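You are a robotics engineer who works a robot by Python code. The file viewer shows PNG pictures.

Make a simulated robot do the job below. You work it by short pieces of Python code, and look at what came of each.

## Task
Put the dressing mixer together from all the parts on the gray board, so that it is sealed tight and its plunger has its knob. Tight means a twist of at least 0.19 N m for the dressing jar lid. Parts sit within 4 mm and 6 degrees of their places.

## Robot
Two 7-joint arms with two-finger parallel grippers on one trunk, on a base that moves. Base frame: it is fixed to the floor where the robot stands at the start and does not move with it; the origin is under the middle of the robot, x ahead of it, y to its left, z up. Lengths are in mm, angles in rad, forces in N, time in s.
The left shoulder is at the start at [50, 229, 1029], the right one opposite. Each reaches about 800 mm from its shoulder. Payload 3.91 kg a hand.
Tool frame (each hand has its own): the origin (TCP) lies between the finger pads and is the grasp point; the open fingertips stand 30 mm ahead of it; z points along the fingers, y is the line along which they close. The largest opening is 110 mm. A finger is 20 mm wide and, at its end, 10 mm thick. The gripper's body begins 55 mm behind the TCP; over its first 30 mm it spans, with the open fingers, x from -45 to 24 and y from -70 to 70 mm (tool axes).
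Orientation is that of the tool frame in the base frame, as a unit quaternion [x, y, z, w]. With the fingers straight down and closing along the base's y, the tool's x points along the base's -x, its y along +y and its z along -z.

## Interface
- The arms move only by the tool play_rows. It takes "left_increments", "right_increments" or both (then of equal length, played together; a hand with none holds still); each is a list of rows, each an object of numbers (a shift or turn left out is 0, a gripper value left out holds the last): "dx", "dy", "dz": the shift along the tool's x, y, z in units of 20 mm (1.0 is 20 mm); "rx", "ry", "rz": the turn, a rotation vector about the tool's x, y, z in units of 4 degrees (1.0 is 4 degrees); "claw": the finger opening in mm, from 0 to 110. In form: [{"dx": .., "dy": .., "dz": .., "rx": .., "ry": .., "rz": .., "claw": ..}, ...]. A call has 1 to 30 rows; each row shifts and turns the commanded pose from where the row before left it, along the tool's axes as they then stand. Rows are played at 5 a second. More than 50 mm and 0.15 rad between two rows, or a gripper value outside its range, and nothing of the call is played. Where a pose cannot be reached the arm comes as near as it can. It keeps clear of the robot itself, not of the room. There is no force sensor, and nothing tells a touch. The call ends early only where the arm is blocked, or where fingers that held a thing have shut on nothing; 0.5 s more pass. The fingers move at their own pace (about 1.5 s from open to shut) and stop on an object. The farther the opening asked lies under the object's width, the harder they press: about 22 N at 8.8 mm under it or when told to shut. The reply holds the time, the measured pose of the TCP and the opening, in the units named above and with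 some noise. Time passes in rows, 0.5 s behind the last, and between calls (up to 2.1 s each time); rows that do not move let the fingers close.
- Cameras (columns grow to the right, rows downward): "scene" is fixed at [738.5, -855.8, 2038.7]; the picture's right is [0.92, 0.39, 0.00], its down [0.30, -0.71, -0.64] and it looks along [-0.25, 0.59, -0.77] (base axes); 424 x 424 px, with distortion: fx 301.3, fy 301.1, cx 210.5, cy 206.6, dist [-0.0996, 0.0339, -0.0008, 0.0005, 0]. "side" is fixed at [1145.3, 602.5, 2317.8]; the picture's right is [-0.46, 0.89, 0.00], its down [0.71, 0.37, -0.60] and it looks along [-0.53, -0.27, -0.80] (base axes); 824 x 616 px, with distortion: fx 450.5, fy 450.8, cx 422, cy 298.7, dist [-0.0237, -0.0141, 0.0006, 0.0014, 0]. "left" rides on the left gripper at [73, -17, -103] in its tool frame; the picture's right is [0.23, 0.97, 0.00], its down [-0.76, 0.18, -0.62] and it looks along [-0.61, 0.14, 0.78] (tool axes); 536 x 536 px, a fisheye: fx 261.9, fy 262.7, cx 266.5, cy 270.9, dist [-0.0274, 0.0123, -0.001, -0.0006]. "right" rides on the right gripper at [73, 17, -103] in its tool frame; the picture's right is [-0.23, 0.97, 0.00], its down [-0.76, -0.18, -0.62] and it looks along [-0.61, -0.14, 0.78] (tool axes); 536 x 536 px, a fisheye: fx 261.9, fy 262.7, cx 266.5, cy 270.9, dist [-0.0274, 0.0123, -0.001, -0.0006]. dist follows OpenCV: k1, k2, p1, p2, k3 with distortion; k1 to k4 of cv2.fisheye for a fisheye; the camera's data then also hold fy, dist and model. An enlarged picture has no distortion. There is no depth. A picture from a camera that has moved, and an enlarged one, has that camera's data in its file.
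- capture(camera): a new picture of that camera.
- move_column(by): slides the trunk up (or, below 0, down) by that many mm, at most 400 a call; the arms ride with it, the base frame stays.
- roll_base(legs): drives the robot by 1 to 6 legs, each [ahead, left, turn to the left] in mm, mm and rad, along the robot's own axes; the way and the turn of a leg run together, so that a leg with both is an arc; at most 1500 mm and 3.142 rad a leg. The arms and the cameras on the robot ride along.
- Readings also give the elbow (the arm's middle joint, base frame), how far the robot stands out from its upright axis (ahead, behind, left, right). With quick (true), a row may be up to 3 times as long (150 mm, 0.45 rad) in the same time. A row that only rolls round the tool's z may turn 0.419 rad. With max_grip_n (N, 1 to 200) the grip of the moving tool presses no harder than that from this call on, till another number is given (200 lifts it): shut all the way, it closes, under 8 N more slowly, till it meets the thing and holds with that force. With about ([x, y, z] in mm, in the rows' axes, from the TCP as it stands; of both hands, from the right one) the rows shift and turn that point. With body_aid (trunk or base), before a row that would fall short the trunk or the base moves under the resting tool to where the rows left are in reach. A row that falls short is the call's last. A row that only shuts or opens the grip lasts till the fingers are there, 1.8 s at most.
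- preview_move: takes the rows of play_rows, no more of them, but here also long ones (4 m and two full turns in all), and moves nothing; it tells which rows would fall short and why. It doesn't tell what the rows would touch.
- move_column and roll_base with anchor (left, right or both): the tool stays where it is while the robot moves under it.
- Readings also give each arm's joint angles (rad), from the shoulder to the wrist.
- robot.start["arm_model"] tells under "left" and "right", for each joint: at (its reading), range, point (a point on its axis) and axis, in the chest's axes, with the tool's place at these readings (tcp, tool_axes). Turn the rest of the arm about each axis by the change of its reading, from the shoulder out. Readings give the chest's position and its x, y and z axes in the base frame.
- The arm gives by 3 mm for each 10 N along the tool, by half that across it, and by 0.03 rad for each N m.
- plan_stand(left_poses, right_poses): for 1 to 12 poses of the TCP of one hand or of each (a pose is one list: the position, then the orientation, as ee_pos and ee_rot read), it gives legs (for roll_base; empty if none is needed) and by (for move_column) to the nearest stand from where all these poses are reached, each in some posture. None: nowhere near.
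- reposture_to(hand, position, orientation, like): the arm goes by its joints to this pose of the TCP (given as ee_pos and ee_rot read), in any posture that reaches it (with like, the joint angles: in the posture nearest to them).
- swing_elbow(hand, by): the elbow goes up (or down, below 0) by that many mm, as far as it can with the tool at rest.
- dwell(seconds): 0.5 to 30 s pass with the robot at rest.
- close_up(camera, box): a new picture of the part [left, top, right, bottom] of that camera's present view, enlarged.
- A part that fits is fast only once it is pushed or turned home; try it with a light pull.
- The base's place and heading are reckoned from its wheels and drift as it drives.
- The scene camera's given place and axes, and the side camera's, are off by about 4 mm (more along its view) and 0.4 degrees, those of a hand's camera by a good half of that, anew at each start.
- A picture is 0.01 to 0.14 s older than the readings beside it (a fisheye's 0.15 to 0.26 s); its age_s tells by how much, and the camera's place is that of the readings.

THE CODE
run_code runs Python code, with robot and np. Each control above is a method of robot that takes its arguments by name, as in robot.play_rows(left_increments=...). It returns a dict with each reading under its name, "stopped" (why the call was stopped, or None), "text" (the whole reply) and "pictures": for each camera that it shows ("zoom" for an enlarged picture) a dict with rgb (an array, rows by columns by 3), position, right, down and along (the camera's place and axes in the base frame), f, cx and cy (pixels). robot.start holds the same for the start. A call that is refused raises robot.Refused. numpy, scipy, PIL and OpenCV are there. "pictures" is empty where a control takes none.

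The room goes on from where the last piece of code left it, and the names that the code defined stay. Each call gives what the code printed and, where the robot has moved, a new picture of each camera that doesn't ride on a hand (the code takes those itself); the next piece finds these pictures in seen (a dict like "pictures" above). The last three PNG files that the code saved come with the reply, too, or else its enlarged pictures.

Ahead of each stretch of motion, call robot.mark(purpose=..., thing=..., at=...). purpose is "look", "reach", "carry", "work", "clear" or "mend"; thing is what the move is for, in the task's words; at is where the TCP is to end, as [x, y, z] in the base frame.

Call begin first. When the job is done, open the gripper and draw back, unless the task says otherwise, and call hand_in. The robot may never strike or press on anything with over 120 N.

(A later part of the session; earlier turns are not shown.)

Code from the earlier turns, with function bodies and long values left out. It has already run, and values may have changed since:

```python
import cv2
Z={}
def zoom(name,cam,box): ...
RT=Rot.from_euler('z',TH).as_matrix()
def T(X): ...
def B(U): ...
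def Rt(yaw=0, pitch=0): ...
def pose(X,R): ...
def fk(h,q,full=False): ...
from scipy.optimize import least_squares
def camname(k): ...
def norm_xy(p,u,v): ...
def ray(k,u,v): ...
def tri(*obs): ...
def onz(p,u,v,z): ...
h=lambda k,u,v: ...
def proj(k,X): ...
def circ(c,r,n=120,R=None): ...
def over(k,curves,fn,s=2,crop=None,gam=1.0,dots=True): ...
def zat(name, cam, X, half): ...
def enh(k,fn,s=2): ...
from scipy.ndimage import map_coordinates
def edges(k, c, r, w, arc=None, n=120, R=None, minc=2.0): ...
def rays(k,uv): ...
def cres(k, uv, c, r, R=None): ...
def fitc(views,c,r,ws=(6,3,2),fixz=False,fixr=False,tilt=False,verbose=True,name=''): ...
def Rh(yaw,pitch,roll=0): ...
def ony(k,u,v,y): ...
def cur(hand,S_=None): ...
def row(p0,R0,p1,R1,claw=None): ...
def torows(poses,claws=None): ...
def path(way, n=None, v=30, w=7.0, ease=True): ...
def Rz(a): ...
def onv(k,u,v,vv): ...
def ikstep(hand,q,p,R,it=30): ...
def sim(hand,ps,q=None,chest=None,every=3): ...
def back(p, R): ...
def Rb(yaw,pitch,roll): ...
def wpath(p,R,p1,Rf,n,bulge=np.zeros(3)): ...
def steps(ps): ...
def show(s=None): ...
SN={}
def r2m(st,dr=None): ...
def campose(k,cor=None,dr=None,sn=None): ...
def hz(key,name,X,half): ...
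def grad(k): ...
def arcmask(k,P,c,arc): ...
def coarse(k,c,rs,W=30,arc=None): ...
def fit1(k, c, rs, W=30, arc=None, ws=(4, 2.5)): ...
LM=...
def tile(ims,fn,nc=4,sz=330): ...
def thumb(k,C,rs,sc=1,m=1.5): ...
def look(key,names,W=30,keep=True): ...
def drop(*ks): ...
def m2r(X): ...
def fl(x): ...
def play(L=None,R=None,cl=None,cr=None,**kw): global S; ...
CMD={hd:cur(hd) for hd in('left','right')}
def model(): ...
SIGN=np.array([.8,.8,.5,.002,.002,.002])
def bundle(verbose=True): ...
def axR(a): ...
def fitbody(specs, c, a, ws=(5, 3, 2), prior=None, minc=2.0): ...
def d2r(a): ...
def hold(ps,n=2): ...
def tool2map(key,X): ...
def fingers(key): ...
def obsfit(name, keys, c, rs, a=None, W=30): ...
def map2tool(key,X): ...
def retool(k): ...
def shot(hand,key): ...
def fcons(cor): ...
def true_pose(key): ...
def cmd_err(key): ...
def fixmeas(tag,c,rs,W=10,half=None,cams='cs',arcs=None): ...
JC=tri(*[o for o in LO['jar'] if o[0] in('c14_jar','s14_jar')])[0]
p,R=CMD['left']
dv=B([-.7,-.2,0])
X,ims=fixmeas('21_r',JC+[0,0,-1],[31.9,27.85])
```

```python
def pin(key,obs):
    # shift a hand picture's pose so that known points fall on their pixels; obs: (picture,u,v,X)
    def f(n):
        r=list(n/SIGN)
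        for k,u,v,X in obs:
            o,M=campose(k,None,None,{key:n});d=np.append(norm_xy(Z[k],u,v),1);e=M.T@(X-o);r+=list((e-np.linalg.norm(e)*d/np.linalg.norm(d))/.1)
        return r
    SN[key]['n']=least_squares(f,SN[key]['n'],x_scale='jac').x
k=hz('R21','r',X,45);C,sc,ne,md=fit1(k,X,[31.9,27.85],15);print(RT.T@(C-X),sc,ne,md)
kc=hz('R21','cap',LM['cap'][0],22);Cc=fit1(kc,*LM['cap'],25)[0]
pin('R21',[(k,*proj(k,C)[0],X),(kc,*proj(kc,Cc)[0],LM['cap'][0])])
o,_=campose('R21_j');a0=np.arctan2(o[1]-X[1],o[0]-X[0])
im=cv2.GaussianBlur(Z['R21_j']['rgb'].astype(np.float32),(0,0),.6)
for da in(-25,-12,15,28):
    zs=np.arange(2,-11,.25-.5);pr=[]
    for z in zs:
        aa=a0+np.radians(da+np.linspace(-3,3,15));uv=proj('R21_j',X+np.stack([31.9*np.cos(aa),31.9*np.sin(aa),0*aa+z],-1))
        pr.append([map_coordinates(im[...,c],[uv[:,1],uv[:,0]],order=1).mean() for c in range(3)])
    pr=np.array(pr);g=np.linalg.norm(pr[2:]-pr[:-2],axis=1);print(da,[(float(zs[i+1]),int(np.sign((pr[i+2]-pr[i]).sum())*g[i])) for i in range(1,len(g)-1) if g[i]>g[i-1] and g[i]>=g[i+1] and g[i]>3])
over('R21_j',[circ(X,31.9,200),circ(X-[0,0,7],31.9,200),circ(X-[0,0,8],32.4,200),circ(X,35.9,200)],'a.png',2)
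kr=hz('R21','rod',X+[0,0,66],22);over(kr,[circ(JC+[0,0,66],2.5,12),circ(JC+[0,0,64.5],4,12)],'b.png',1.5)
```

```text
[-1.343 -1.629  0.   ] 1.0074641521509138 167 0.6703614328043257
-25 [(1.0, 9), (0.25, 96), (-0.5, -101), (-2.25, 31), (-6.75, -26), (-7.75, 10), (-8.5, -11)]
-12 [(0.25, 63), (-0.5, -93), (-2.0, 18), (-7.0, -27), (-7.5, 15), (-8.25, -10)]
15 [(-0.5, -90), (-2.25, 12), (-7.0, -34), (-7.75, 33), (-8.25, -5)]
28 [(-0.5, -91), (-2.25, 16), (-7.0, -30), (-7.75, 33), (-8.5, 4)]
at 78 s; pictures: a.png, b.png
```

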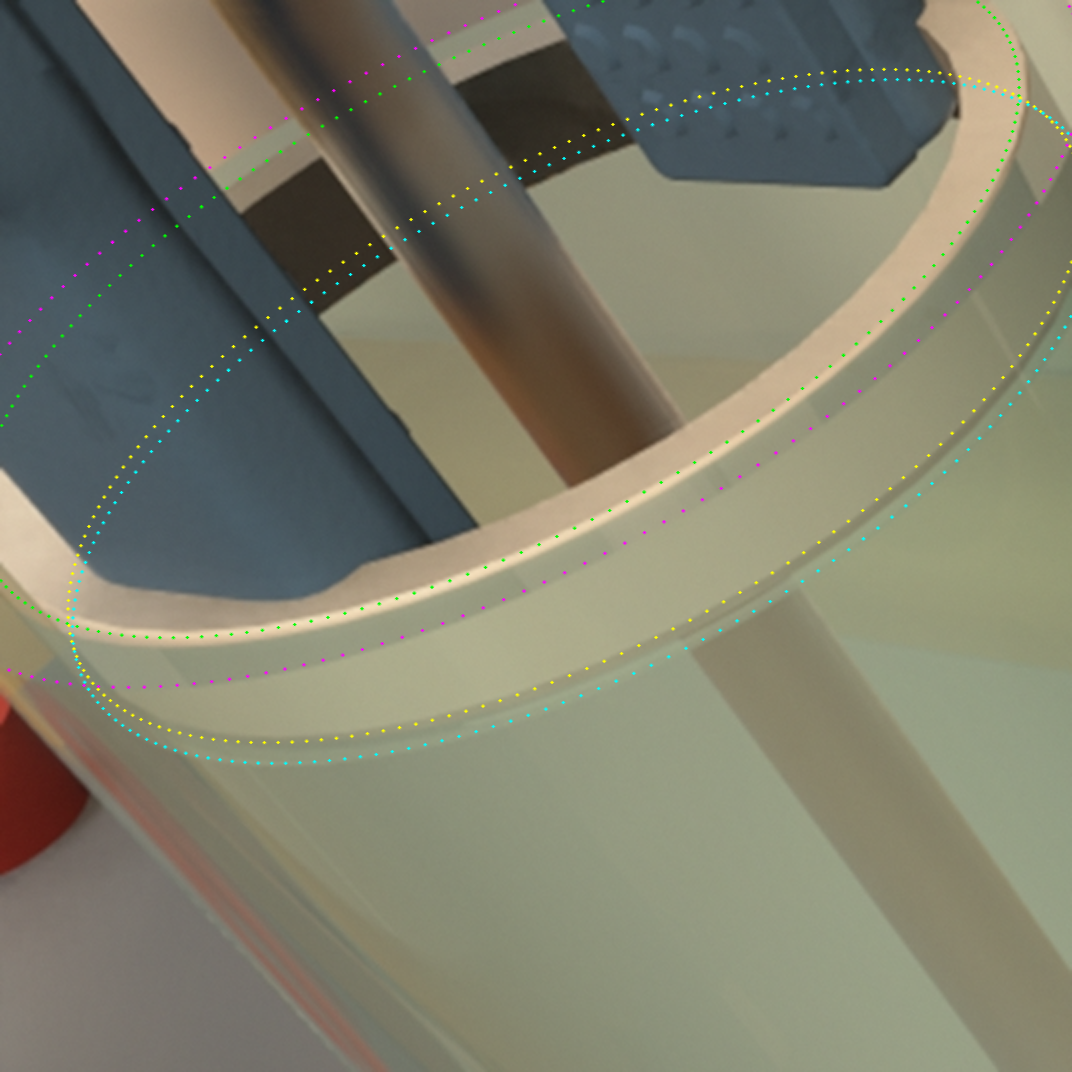

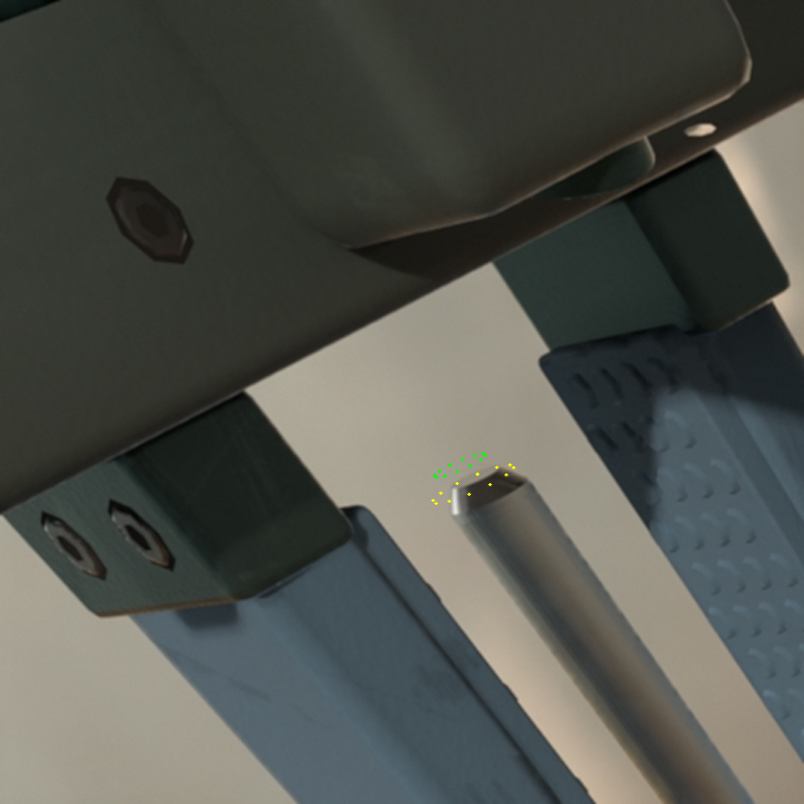

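```python
ZB=LM['ring0'][0][2]-8
p,R=CMD['left'];pseat=p.copy()
robot.mark(purpose='work',thing='seal ring',at=fl(p+[0,0,6]))
play(L=hold([(p,R)]+[(p+[0,0,z],R) for z in(2,4.2,6)],3))
X,ims=fixmeas('22_r',JC+[0,0,2],[31.9,27.85]);print('ring-jar',(RT.T@(X-JC)).round(2));tile(ims,'a.png',2,440)
shot('right','R22');SN['R22']['n']=SN['R21']['n'].copy();over(hz('R22','j',JC,48),[circ(JC,35.9,60)],'b.png',2)
```

```text
t 79.3 stopped None
left T[ 895.5 -249.5 1028.6] grip 34.1 q [1.847, 0.279, -2.079, 0.672, -1.072, 1.529, 2.176] elbow [ 638.   -95.8 1221.6] | err [ 0.32 -0.93  1.  ] rot [ 0.07  0.09 -0.05]
right T[ 830.2 -407.2 1000.7] grip 109.7 q [1.548, 0.379, -1.861, 1.51, -0.056, -0.367, -1.412] elbow [ 463.7 -688.1 1139.5] | err [0.01 0.32 0.2 ] rot [0. 0. 0.]
chest [ 223.9 -279.3 1149.2] [136.1, -329.3, -0.566]
{"left joints allow a turn about the tool's z of": [5.236, -0.873]}
c22_r d [ 0.76 -0.57] 1.0 128 0.24
s22_r d [ 0.76 -1.9 ] 1.001 172 0.24
ring-jar [ 0.81 -0.97  3.08]
at 79 s; pictures: scene, side, a.png, b.png
```

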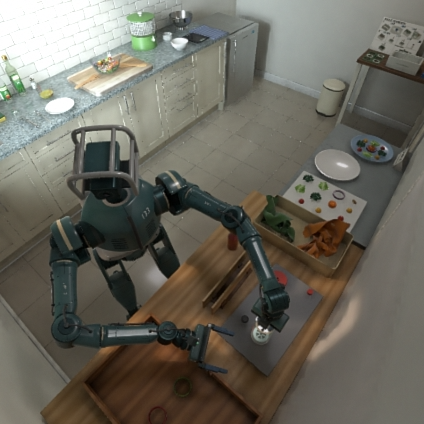

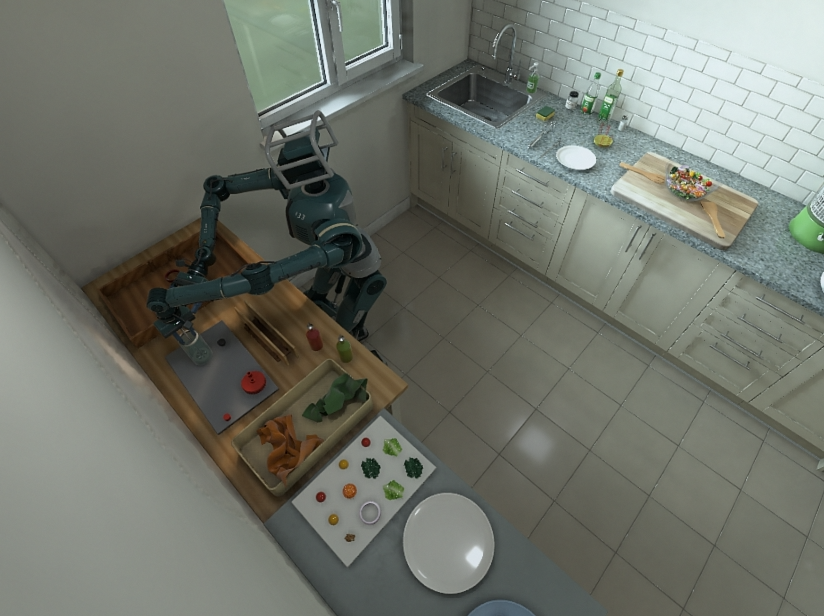

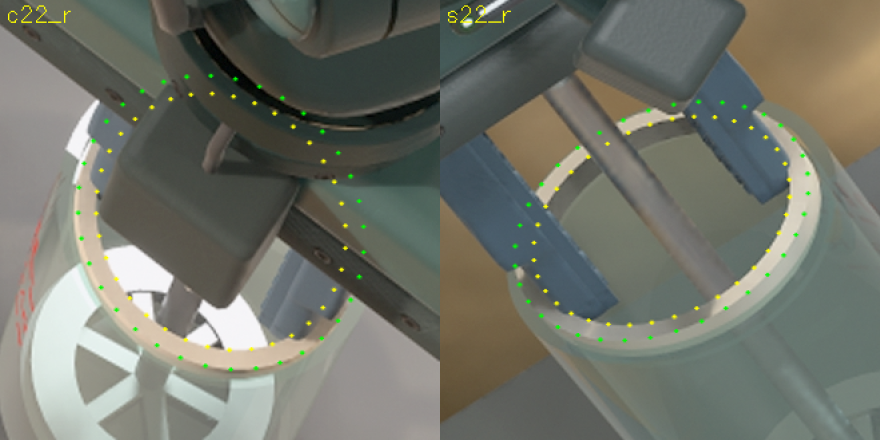

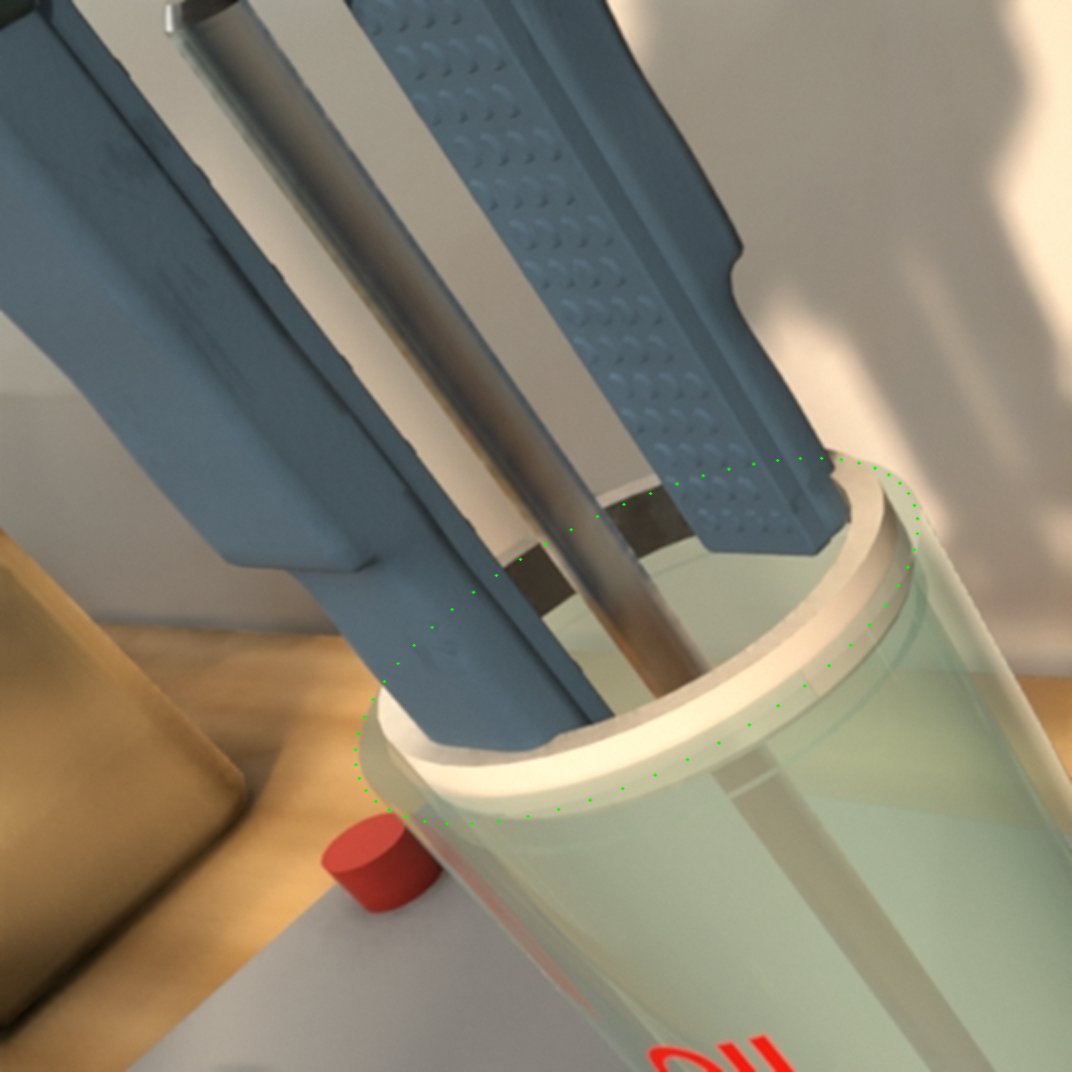

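```python
def zprof(k,c,r,das,zs,thr=3):
    o,_=campose(k);a0=np.arctan2(o[1]-c[1],o[0]-c[0]);im=cv2.GaussianBlur(Z[k]['rgb'].astype(np.float32),(0,0),.6)
    for da in das:
        pr=[]
        for z in zs:
            aa=a0+np.radians(da+np.linspace(-2,2,11));uv=proj(k,c+np.stack([r*np.cos(aa),r*np.sin(aa),0*aa+z],-1))
            pr.append([map_coordinates(im[...,ch],[uv[:,1],uv[:,0]],order=1).mean() for ch in range(3)])
        pr=np.array(pr);g=np.linalg.norm(pr[2:]-pr[:-2],axis=1);print(k,r,da,[(round(float(zs[i+1]),2),int(np.sign((pr[i+2]-pr[i]).sum())*g[i])) for i in range(1,len(g)-1) if g[i]>g[i-1] and g[i]>=g[i+1] and g[i]>thr])
Xs=JC+B([.7,.15,0])
zprof('R21_j',Xs,27.85,(155,160,200,205),np.arange(3,-12,-.2))
zprof('R9_jar',LM['jar'][0],32.4,(140,160,200,220,20,-20),np.arange(3,-12,-.25),1.2)
zprof('L9_jar',LM['jar'][0],32.4,(160,180,200),np.arange(3,-14,-.25),1.2)
over('R17_rh0',[],'a.png',4,crop=(260,160,470,400),gam=1.3)
```

```text
R21_j 27.85 155 [(2.6, 105), (1.6, 6), (0.2, -59), (-6.8, 57), (-9.8, 31)]
R21_j 27.85 160 [(2.6, 26), (1.6, 11), (0.2, -132), (-7.0, 133)]
R21_j 27.85 200 [(2.6, -20), (1.4, -27), (-0.0, -128), (-7.0, 131), (-8.6, -5), (-9.2, -4)]
R21_j 27.85 205 []
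R9_jar 32.4 140 [(1.5, 7), (0.0, 3), (-8.0, -5), (-8.75, 4)]
R9_jar 32.4 160 [(1.25, 27), (0.0, 9), (-4.0, -1), (-8.0, -11), (-8.75, 8)]
R9_jar 32.4 200 [(1.25, -25), (0.0, 5), (-8.0, -8), (-9.25, -5)]
R9_jar 32.4 220 [(2.5, -3), (1.5, -55), (-0.25, -15), (-3.0, 3), (-6.5, 1), (-8.0, 6), (-8.75, -7), (-10.25, 1)]
R9_jar 32.4 20 [(1.0, -2), (0.0, 7), (-1.75, 5), (-5.0, 1), (-6.5, 2), (-7.25, -3), (-8.0, 5), (-10.25, 1)]
R9_jar 32.4 -20 [(2.25, -2), (0.0, 17), (-1.75, 15), (-7.25, 3), (-8.0, -4)]
L9_jar 32.4 160 [(2.5, 1), (0.0, -27), (-1.5, -1), (-2.75, -1), (-8.0, 26), (-10.0, -28), (-12.25, -1)]
L9_jar 32.4 180 [(0.0, -29), (-8.0, 27), (-10.0, -27)]
L9_jar 32.4 200 [(1.0, 1), (0.0, -28), (-8.0, 27), (-10.0, -27)]
at 79 s; pictures: a.png
```

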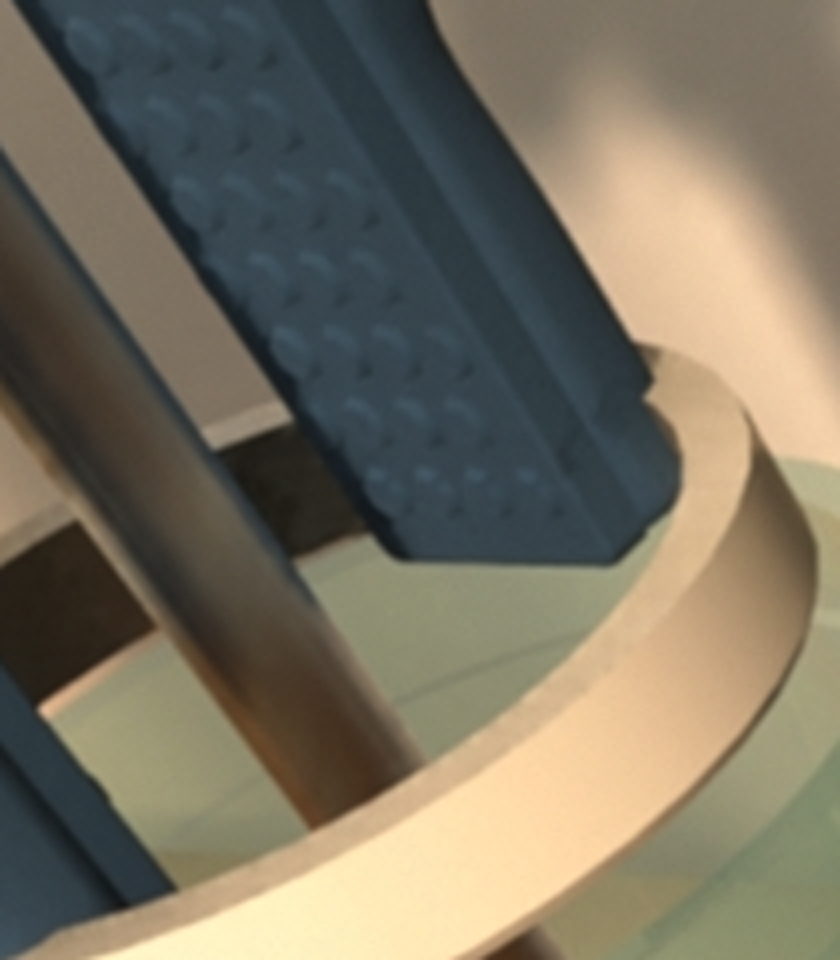

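```python
Xh=JC+B([-1.27,1.2,10.6])
C,sc,ne,md=fit1('R17_rh0',Xh,[31.9,27.85],15);pin('R17',[('R17_rh0',*proj('R17_rh0',C)[0],Xh),('R17_cap',*proj('R17_cap',fit1('R17_cap',*LM['cap'],25)[0])[0],LM['cap'][0])])
zprof('R17_rh0',Xh,31.9,(-30,-15,0,15,30,45,60),np.arange(2,-10,-.2))
zprof('R17_rh0',Xh,27.85,(160,165,195,200),np.arange(2,-10,-.2))
zprof('L15_ring',tool2map('L15',[0,0,23.8])[0],27.85,(165,180,195),np.arange(3,-12,-.2),2)
zprof('L15_ring',tool2map('L15',[0,0,23.8])[0],31.9,(-15,0,15),np.arange(3,-14,-.2),2)
print('on the board:')
zprof('R4_ring',fit1('R4_ring',*LM['ring0'],60)[0],31.9,(-20,0,20),np.arange(2,-11,-.2))
zprof('R4_cap',fit1('R4_cap',*LM['cap'],60)[0],11,(-20,0,20),np.arange(2,-16,-.2))
zprof('L8_ring',LM['ring0'][0],27.85,(160,180,200),np.arange(2,-11,-.2))
print(LM['cap'][0][2]-LM['ring0'][0][2],LM['jar'][0][2]-LM['ring0'][0][2],LM['hole'][0][2]-LM['ring0'][0][2],LM['knob'][0][2]-LM['ring0'][0][2])
```

```text
R17_rh0 31.9 -30 [(1.6, 64), (0.0, 77), (-7.6, -73)]
R17_rh0 31.9 -15 [(1.6, 63), (0.0, 65), (-7.0, -57), (-7.6, -53)]
R17_rh0 31.9 0 [(1.6, 137), (0.0, 47), (-7.0, -67), (-7.8, -101)]
R17_rh0 31.9 15 [(1.6, 53), (0.0, 36), (-7.0, -78)]
R17_rh0 31.9 30 [(0.0, 7), (-7.0, -81), (-7.6, 30)]
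R17_rh0 31.9 45 [(0.0, -32), (-7.0, -70), (-7.6, 73)]
R17_rh0 31.9 60 [(0.0, -74), (-7.2, 52), (-8.2, -5)]
R17_rh0 27.85 160 [(1.2, 26), (-0.2, -120), (-1.8, 4), (-7.2, 80), (-9.0, 7)]
R17_rh0 27.85 165 [(1.2, 26), (-0.2, -108), (-3.4, 3), (-4.8, 3), (-6.0, 3), (-7.2, 72), (-9.0, 7)]
R17_rh0 27.85 195 [(1.2, -39), (-0.2, -101), (-7.2, 134), (-8.0, -17), (-9.2, 4)]
R17_rh0 27.85 200 [(1.2, -48), (-0.2, -110), (-7.2, 153), (-8.0, -27), (-9.4, 4)]
L15_ring 27.85 165 [(2.6, 65), (1.6, -4), (-1.8, 4), (-2.6, -84), (-9.8, -16), (-10.6, 2)]
L15_ring 27.85 180 [(2.4, 68), (0.2, -2), (-2.6, -78), (-9.6, -12)]
L15_ring 27.85 195 [(1.8, -3), (-2.4, -87), (-9.6, -15)]
L15_ring 31.9 -15 [(-6.2, -57), (-13.4, -8)]
L15_ring 31.9 0 [(-5.6, -48), (-13.0, -21)]
L15_ring 31.9 15 [(-5.4, -53), (-12.4, -11)]
on the board:
R4_ring 31.9 -20 [(0.0, -129), (-7.2, -18), (-8.4, 29)]
R4_ring 31.9 0 [(0.0, -125), (-4.0, -3), (-7.2, -21), (-8.6, 34)]
R4_ring 31.9 20 [(-0.2, -116), (-7.4, -22), (-8.4, 21), (-9.0, 19)]
R4_cap 11 -20 [(0.0, -59), (-7.2, -3), (-13.0, 71), (-13.8, 6), (-14.6, 5)]
R4_cap 11 0 [(0.0, -64), (-9.8, -3), (-13.0, 71), (-13.8, 9)]
R4_cap 11 20 [(0.0, -66), (-13.0, 59)]
L8_ring 27.85 160 [(0.0, -104), (-7.0, -28), (-8.4, 12)]
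L8_ring 27.85 180 [(0.0, -115), (-5.2, -3), (-7.0, -39), (-8.2, 23)]
L8_ring 27.85 200 [(0.2, -97), (-5.2, -5), (-6.0, -4), (-7.0, -55), (-8.4, 18)]
5.0033759241518965 122.04142476263826 20.13706387285174 14.945071848396651
at 79 s; pictures: none, as the robot has not moved
```

```python
p,R=CMD['left'];dv=B([-.7,.7,0])
robot.mark(purpose='work',thing='seal ring',at=fl(pseat-[0,0,3.5]))
play(L=hold([(p,R)]+[(p+dv+[0,0,z],R) for z in(2,4.5,6.5)],2),cl=43)
X,ims=fixmeas('23_r',JC+[0,0,9.5],[31.9,27.85]);e=RT.T@(X-JC);print('ring-jar',e.round(2))
p,R=CMD['left'];dv=B([-e[0]*.7,-e[1]*.7,0]);D=e[2]+6.5
if np.hypot(*e[:2])<2:
    play(L=hold([(p,R)]+[(p+dv-[0,0,D*f],R) for f in(.04,.14,.3,.48,.66,.8,.92,1)],3))
    X,i2=fixmeas('24_r',JC+[0,0,0],[31.9,27.85]);print('ring-jar',(RT.T@(X-JC)).round(2));ims+=i2
tile(ims,'a.png',4,330)
shot('right','R24');SN['R24']['n']=SN['R21']['n'].copy();over(hz('R24','j',JC,48),[],'b.png',2)
```

```text
t 80.4 stopped None
left T[ 895.2 -247.1 1035. ] grip 34.9 q [1.857, 0.281, -2.077, 0.672, -1.07, 1.539, 2.173] elbow [ 641.2  -92.4 1226.9] | err [0.75 0.79 0.9 ] rot [ 0.07  0.09 -0.05]
right T[ 830.3 -407.3 1000.5] grip 109.7 q [1.548, 0.379, -1.861, 1.51, -0.056, -0.367, -1.412] elbow [ 463.7 -688.1 1139.5] | err [0.04 0.22 0.  ] rot [-0.08  0.14 -0.16]
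chest [ 224.  -279.4 1149.2] [136.1, -329.3, -0.566]
{"left joints allow a turn about the tool's z of": [5.236, -0.873]}
c23_r d [0.78 0.49] 0.999 147 0.25
s23_r d [0.69 0.89] 1.0 180 0.24
ring-jar [0.72 0.61 9.17]
t 84.4 stopped None
left T[ 894.9 -248.2 1024.7] grip 34.9 q [1.841, 0.281, -2.077, 0.677, -1.077, 1.52, 2.178] elbow [ 637.7  -91.8 1224.8] | err [0.95 0.09 6.27] rot [0.   0.   0.11]
right T[ 829.2 -407.6 1000.7] grip 109.7 q [1.546, 0.379, -1.861, 1.51, -0.056, -0.367, -1.412] elbow [ 463.7 -688.1 1139.5] | err [-1.02 -0.08  0.2 ] rot [-0.03  0.08  0.01]
chest [ 222.9 -279.3 1150.1] [136.1, -329.3, -0.566]
{"left joints allow a turn about the tool's z of": [5.236, -0.873]}
c24_r d [ 0.34 -0.74] 1.0 135 0.26
s24_r d [ 0.35 -0.58] 1.001 177 0.25
ring-jar [ 0.34 -0.69 -0.13]
at 87 s; pictures: scene, side, a.png, b.png
```

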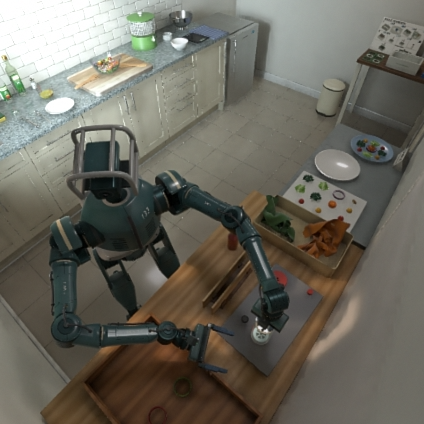

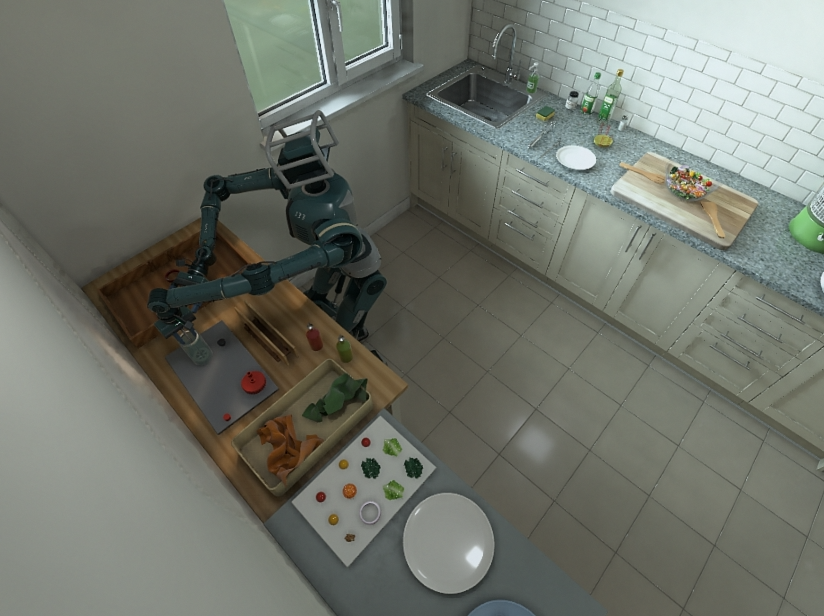

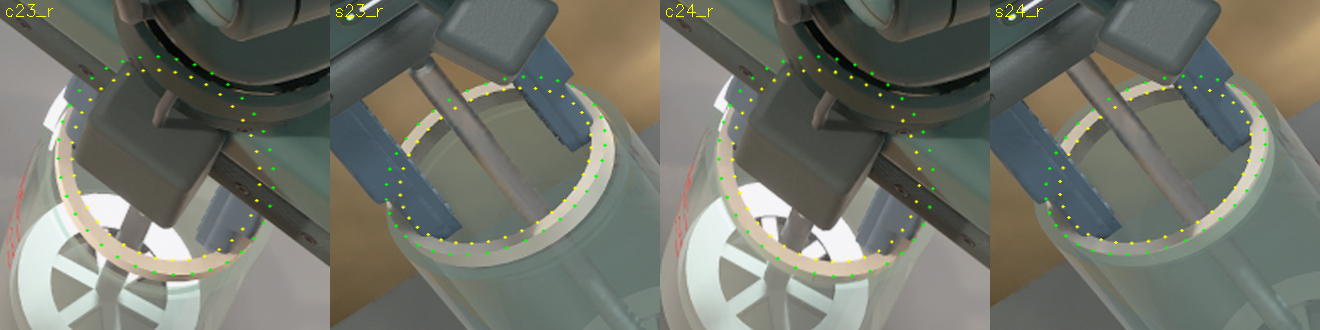

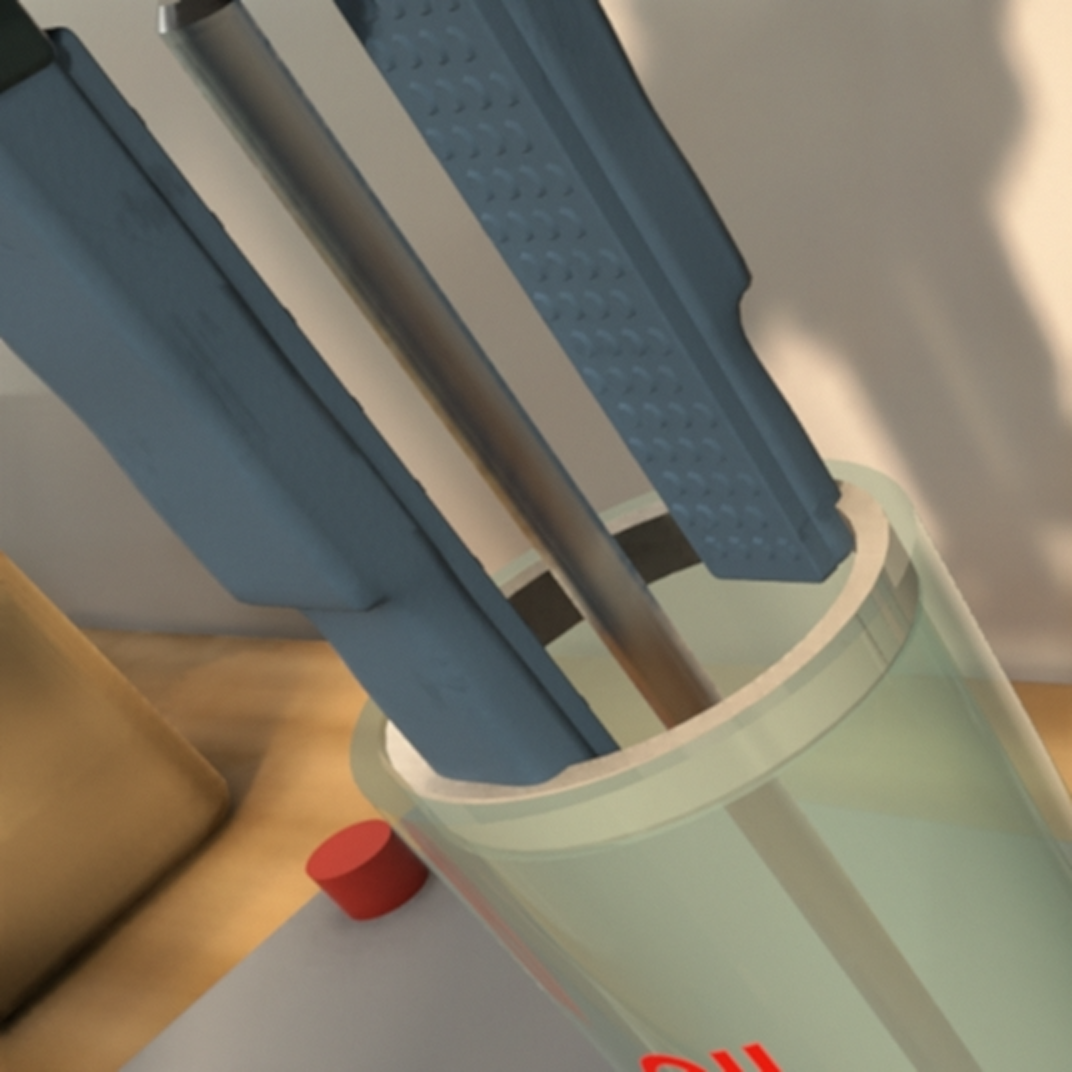

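```python
p,R=CMD['left']
play(L=hold([(p,R)]+[(p+B([-.1,.3,z]),R) for z in(3,6,8.3)],2))
X,ims=fixmeas('25_r',JC+[0,0,2],[31.9,27.85]);e=RT.T@(X-JC);print('ring-jar',e.round(2))
shot('right','R25');SN['R25']['n']=SN['R21']['n'].copy();over(hz('R25','j',JC,48),[circ(JC,35.9,60)],'b.png',2)
```

```text
t 90.3 stopped None
left T[ 895.5 -249.6 1028.2] grip 35.0 q [1.847, 0.283, -2.075, 0.679, -1.075, 1.527, 2.18] elbow [ 641.7  -92.1 1223.7] | err [ 1.65 -1.6   1.47] rot [ 0.07  0.09 -0.05]
right T[ 830.2 -407.9 1000.7] grip 109.7 q [1.55, 0.379, -1.862, 1.51, -0.054, -0.367, -1.412] elbow [ 463.7 -688.1 1139.5] | err [-0.01 -0.32  0.2 ] rot [0. 0. 0.]
chest [ 224.  -279.2 1149.1] [136.1, -329.3, -0.566]
{"left joints allow a turn about the tool's z of": [5.236, -0.873]}
c25_r d [ 0.37 -0.61] 1.0 119 0.28
s25_r d [ 0.37 -0.74] 1.0 178 0.23
ring-jar [ 0.37 -0.65  2.1 ]
at 93 s; pictures: scene, side, b.png
```

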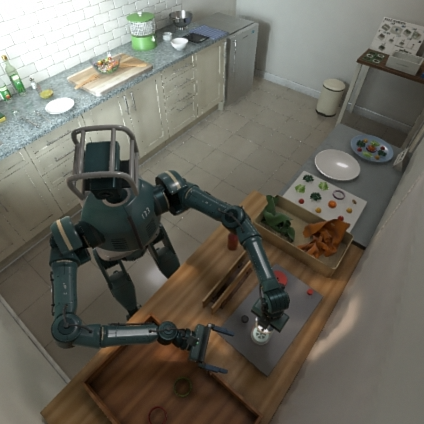

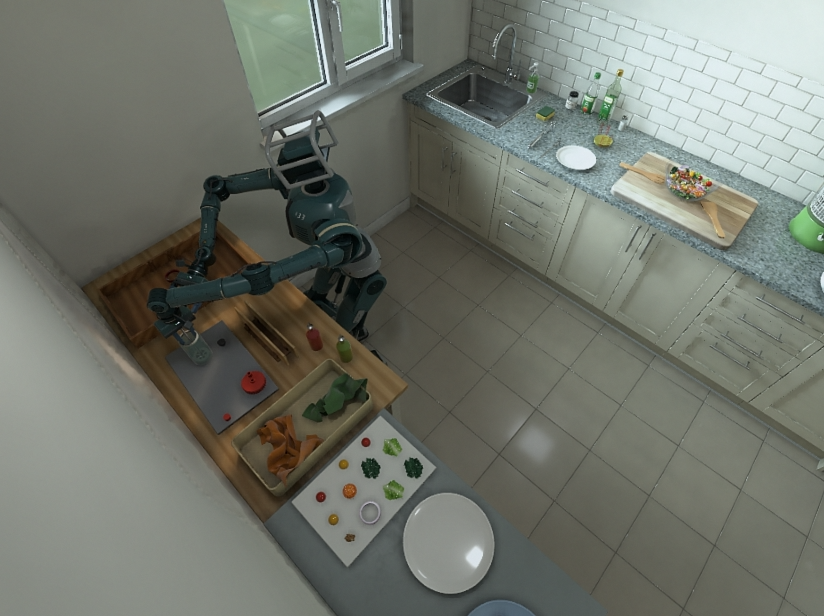

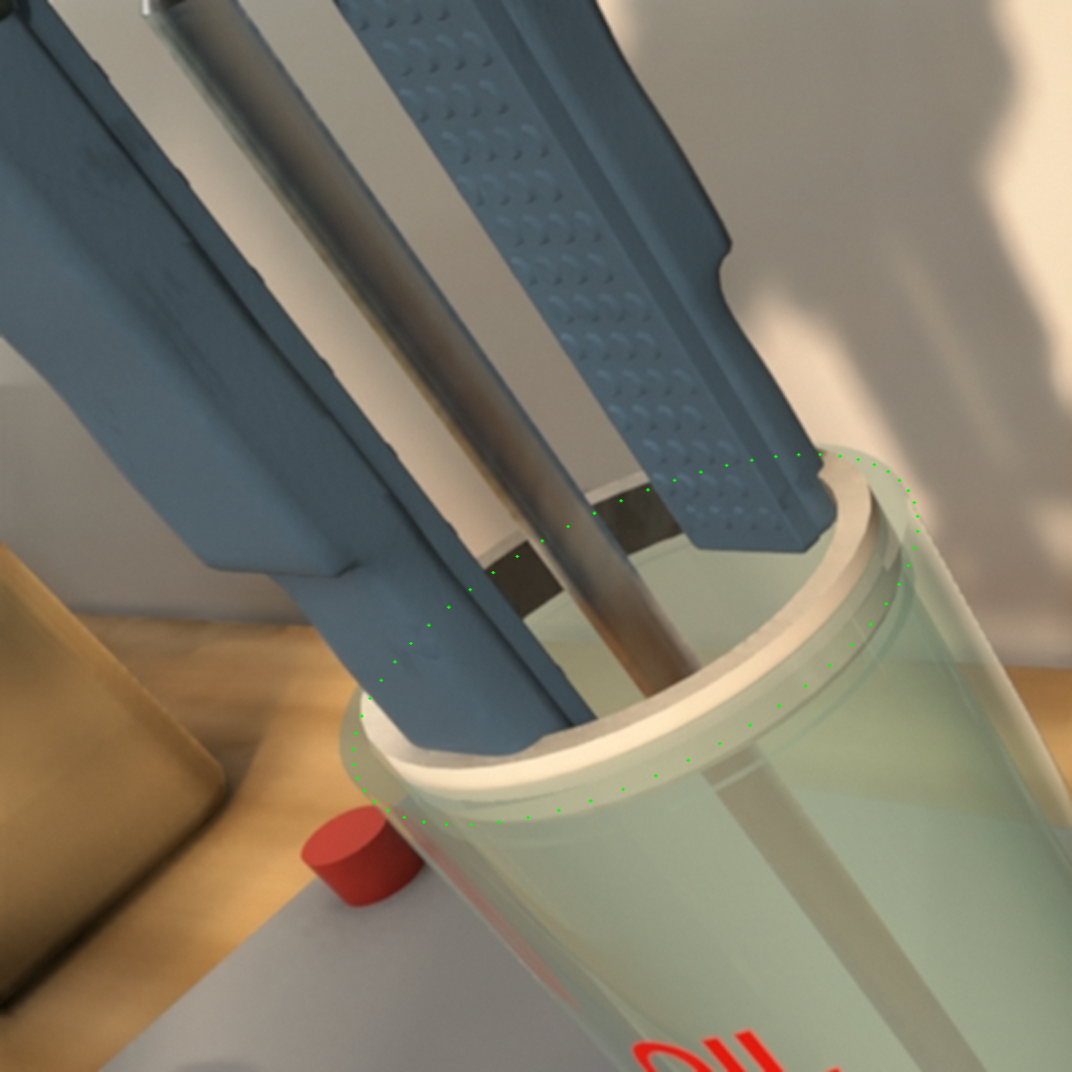

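```python
p,R=CMD['left']
robot.mark(purpose='carry',thing='seal ring',at=fl(p-[0,0,2.6]))
play(L=[(p,R),(p+B([-.2,.3,-1.6]),R),(p+B([-.2,.3,-2.6]),R),(p+B([-.2,.3,-2.6]),R)],cl=[43,43,24])
lid=m2r(LM['hole'][0]);Rl=Rh(130,0,180);pl=np.array([lid[0],lid[1],ZB+35])
p,R=CMD['left']
robot.mark(purpose='clear',thing='seal ring',at=fl(p+[0,0,85]))
play(L=path([(p,R),(p+[0,0,85],R)],v=15))
X,ims=fixmeas('26_r',JC,[31.9,27.85]);print('ring-jar',(RT.T@(X-JC)).round(2))
ps=hold(path([CMD['left'],(B([878,-185,1118]),Rh(100,0,180)),(B([838,-55,1030]),Rh(122,0,180)),(pl+[0,0,38],Rl)],v=24),3)
print(robot.preview_move(left_increments=torows(ps))['text']);sim('left',ps,every=5)
if abs(X[2]-JC[2])<1:
    robot.mark(purpose='reach',thing='dressing jar lid',at=fl(pl))
    play(L=ps,cl=[24,24,104])
    shot('left','L27');shot('right','R27');over('L27',model(),'a.png',2)
    ims+=look('L27',['hole','spout','cap'],40)
    X,i2=fixmeas('27_r',JC,[31.9,27.85]);print('ring-jar',(RT.T@(X-JC)).round(2));ims+=i2
    over(hz('R27','j',JC+[0,0,15],60),[],'c.png',2)
tile(ims,'b.png',4,330)
```

```text
t 94.7 stopped None
left T[ 894.5 -248.5 1026. ] grip 24.8 q [1.843, 0.284, -2.077, 0.682, -1.077, 1.522, 2.18] elbow [ 639.8  -94.4 1222.9] | err [ 0.83 -0.84  1.87] rot [ 0.07  0.09 -0.05]
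right T[ 830.1 -407.9 1000.4] grip 109.7 q [1.548, 0.379, -1.861, 1.51, -0.056, -0.367, -1.412] elbow [ 463.7 -688.1 1139.5] | err [-0.11 -0.34 -0.1 ] rot [0. 0. 0.]
chest [ 224.  -279.2 1149.1] [136.1, -329.3, -0.566]
{"left joints allow a turn about the tool's z of": [5.236, -0.873]}
t 96.8 stopped None
left T[ 893.2 -248.6 1110.4] grip 24.8 q [1.936, 0.209, -2.044, 0.501, -1.061, 1.707, 2.101] elbow [ 629.5 -112.2 1249.1] | err [-0.41 -0.88  1.27] rot [ 0.14  0.18 -0.05]
right T[ 830.2 -407.8 1000.4] grip 109.7 q [1.548, 0.379, -1.861, 1.51, -0.056, -0.367, -1.412] elbow [ 463.7 -688.1 1139.5] | err [-0.04 -0.22 -0.1 ] rot [0. 0. 0.]
chest [ 223.9 -279.1 1149.1] [136.1, -329.3, -0.566]
{"left joints allow a turn about the tool's z of": [5.061, -0.873]}
c26_r d [ 0.23 -0.68] 1.003 168 0.22
s26_r d [ 0.21 -0.66] 1.002 230 0.24
ring-jar [ 0.22 -0.67 -0.02]
every row is in reach
0 [ 1.93  0.21 -2.04  0.49 -1.06  1.71  2.1 ] err 0.0 tcp [ 894. -248. 1109.] elbow [ 629. -114. 1249.] D 601
5 [ 2.08  0.54 -2.1   0.94 -1.08  1.64  2.41] err 0.0 tcp [ 871. -161. 1114.] elbow [ 614.   -8. 1274.] D 562
10 [ 2.12  0.86 -2.21  1.29 -1.18  1.49  2.68] err 0.0 tcp [ 842.  -66. 1044.] elbow [ 583.   86. 1252.] D 511
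15 [ 2.03  1.   -2.3   1.41 -1.27  1.3   2.83] err 0.0 tcp [825. -20. 952.] elbow [ 570.  121. 1217.] D 490
19 [ 2.02  1.01 -2.3   1.41 -1.27  1.28  2.84] err 0.0 tcp [824. -18. 944.] elbow [ 570.  121. 1214.] D 490
t 100.6 stopped None
left T[822.5 -19.1 945.2] grip 104.4 q [1.97, 1.033, -2.213, 1.426, -1.325, 1.314, 2.857] elbow [ 567.   127.7 1208.1] | err [-1.76 -1.33  1.61] rot [ 0.11 -0.03  0.04]
right T[ 830.2 -407.9 1000.4] grip 109.7 q [1.548, 0.379, -1.861, 1.51, -0.056, -0.367, -1.412] elbow [ 463.7 -688.1 1139.5] | err [-0.01 -0.32 -0.1 ] rot [0. 0. 0.]
chest [ 224.  -279.2 1149.1] [136.1, -329.3, -0.566]
{"left joints allow a turn about the tool's z of": [5.76, -0.175]}
L27_hole d [0.01 0.5 ] scale 0.998 239 0.26
L27_spout d [0.01 0.7 ] scale 0.999 236 0.25
L27_cap d [-1.97  4.18] scale 0.976 34 1.22
c27_r d [ 0.23 -0.67] 1.003 221 0.2
s27_r d [ 0.21 -0.66] 1.001 232 0.24
ring-jar [ 0.22 -0.66 -0.  ]
at 101 s; pictures: scene, side, a.png, c.png, b.png
```

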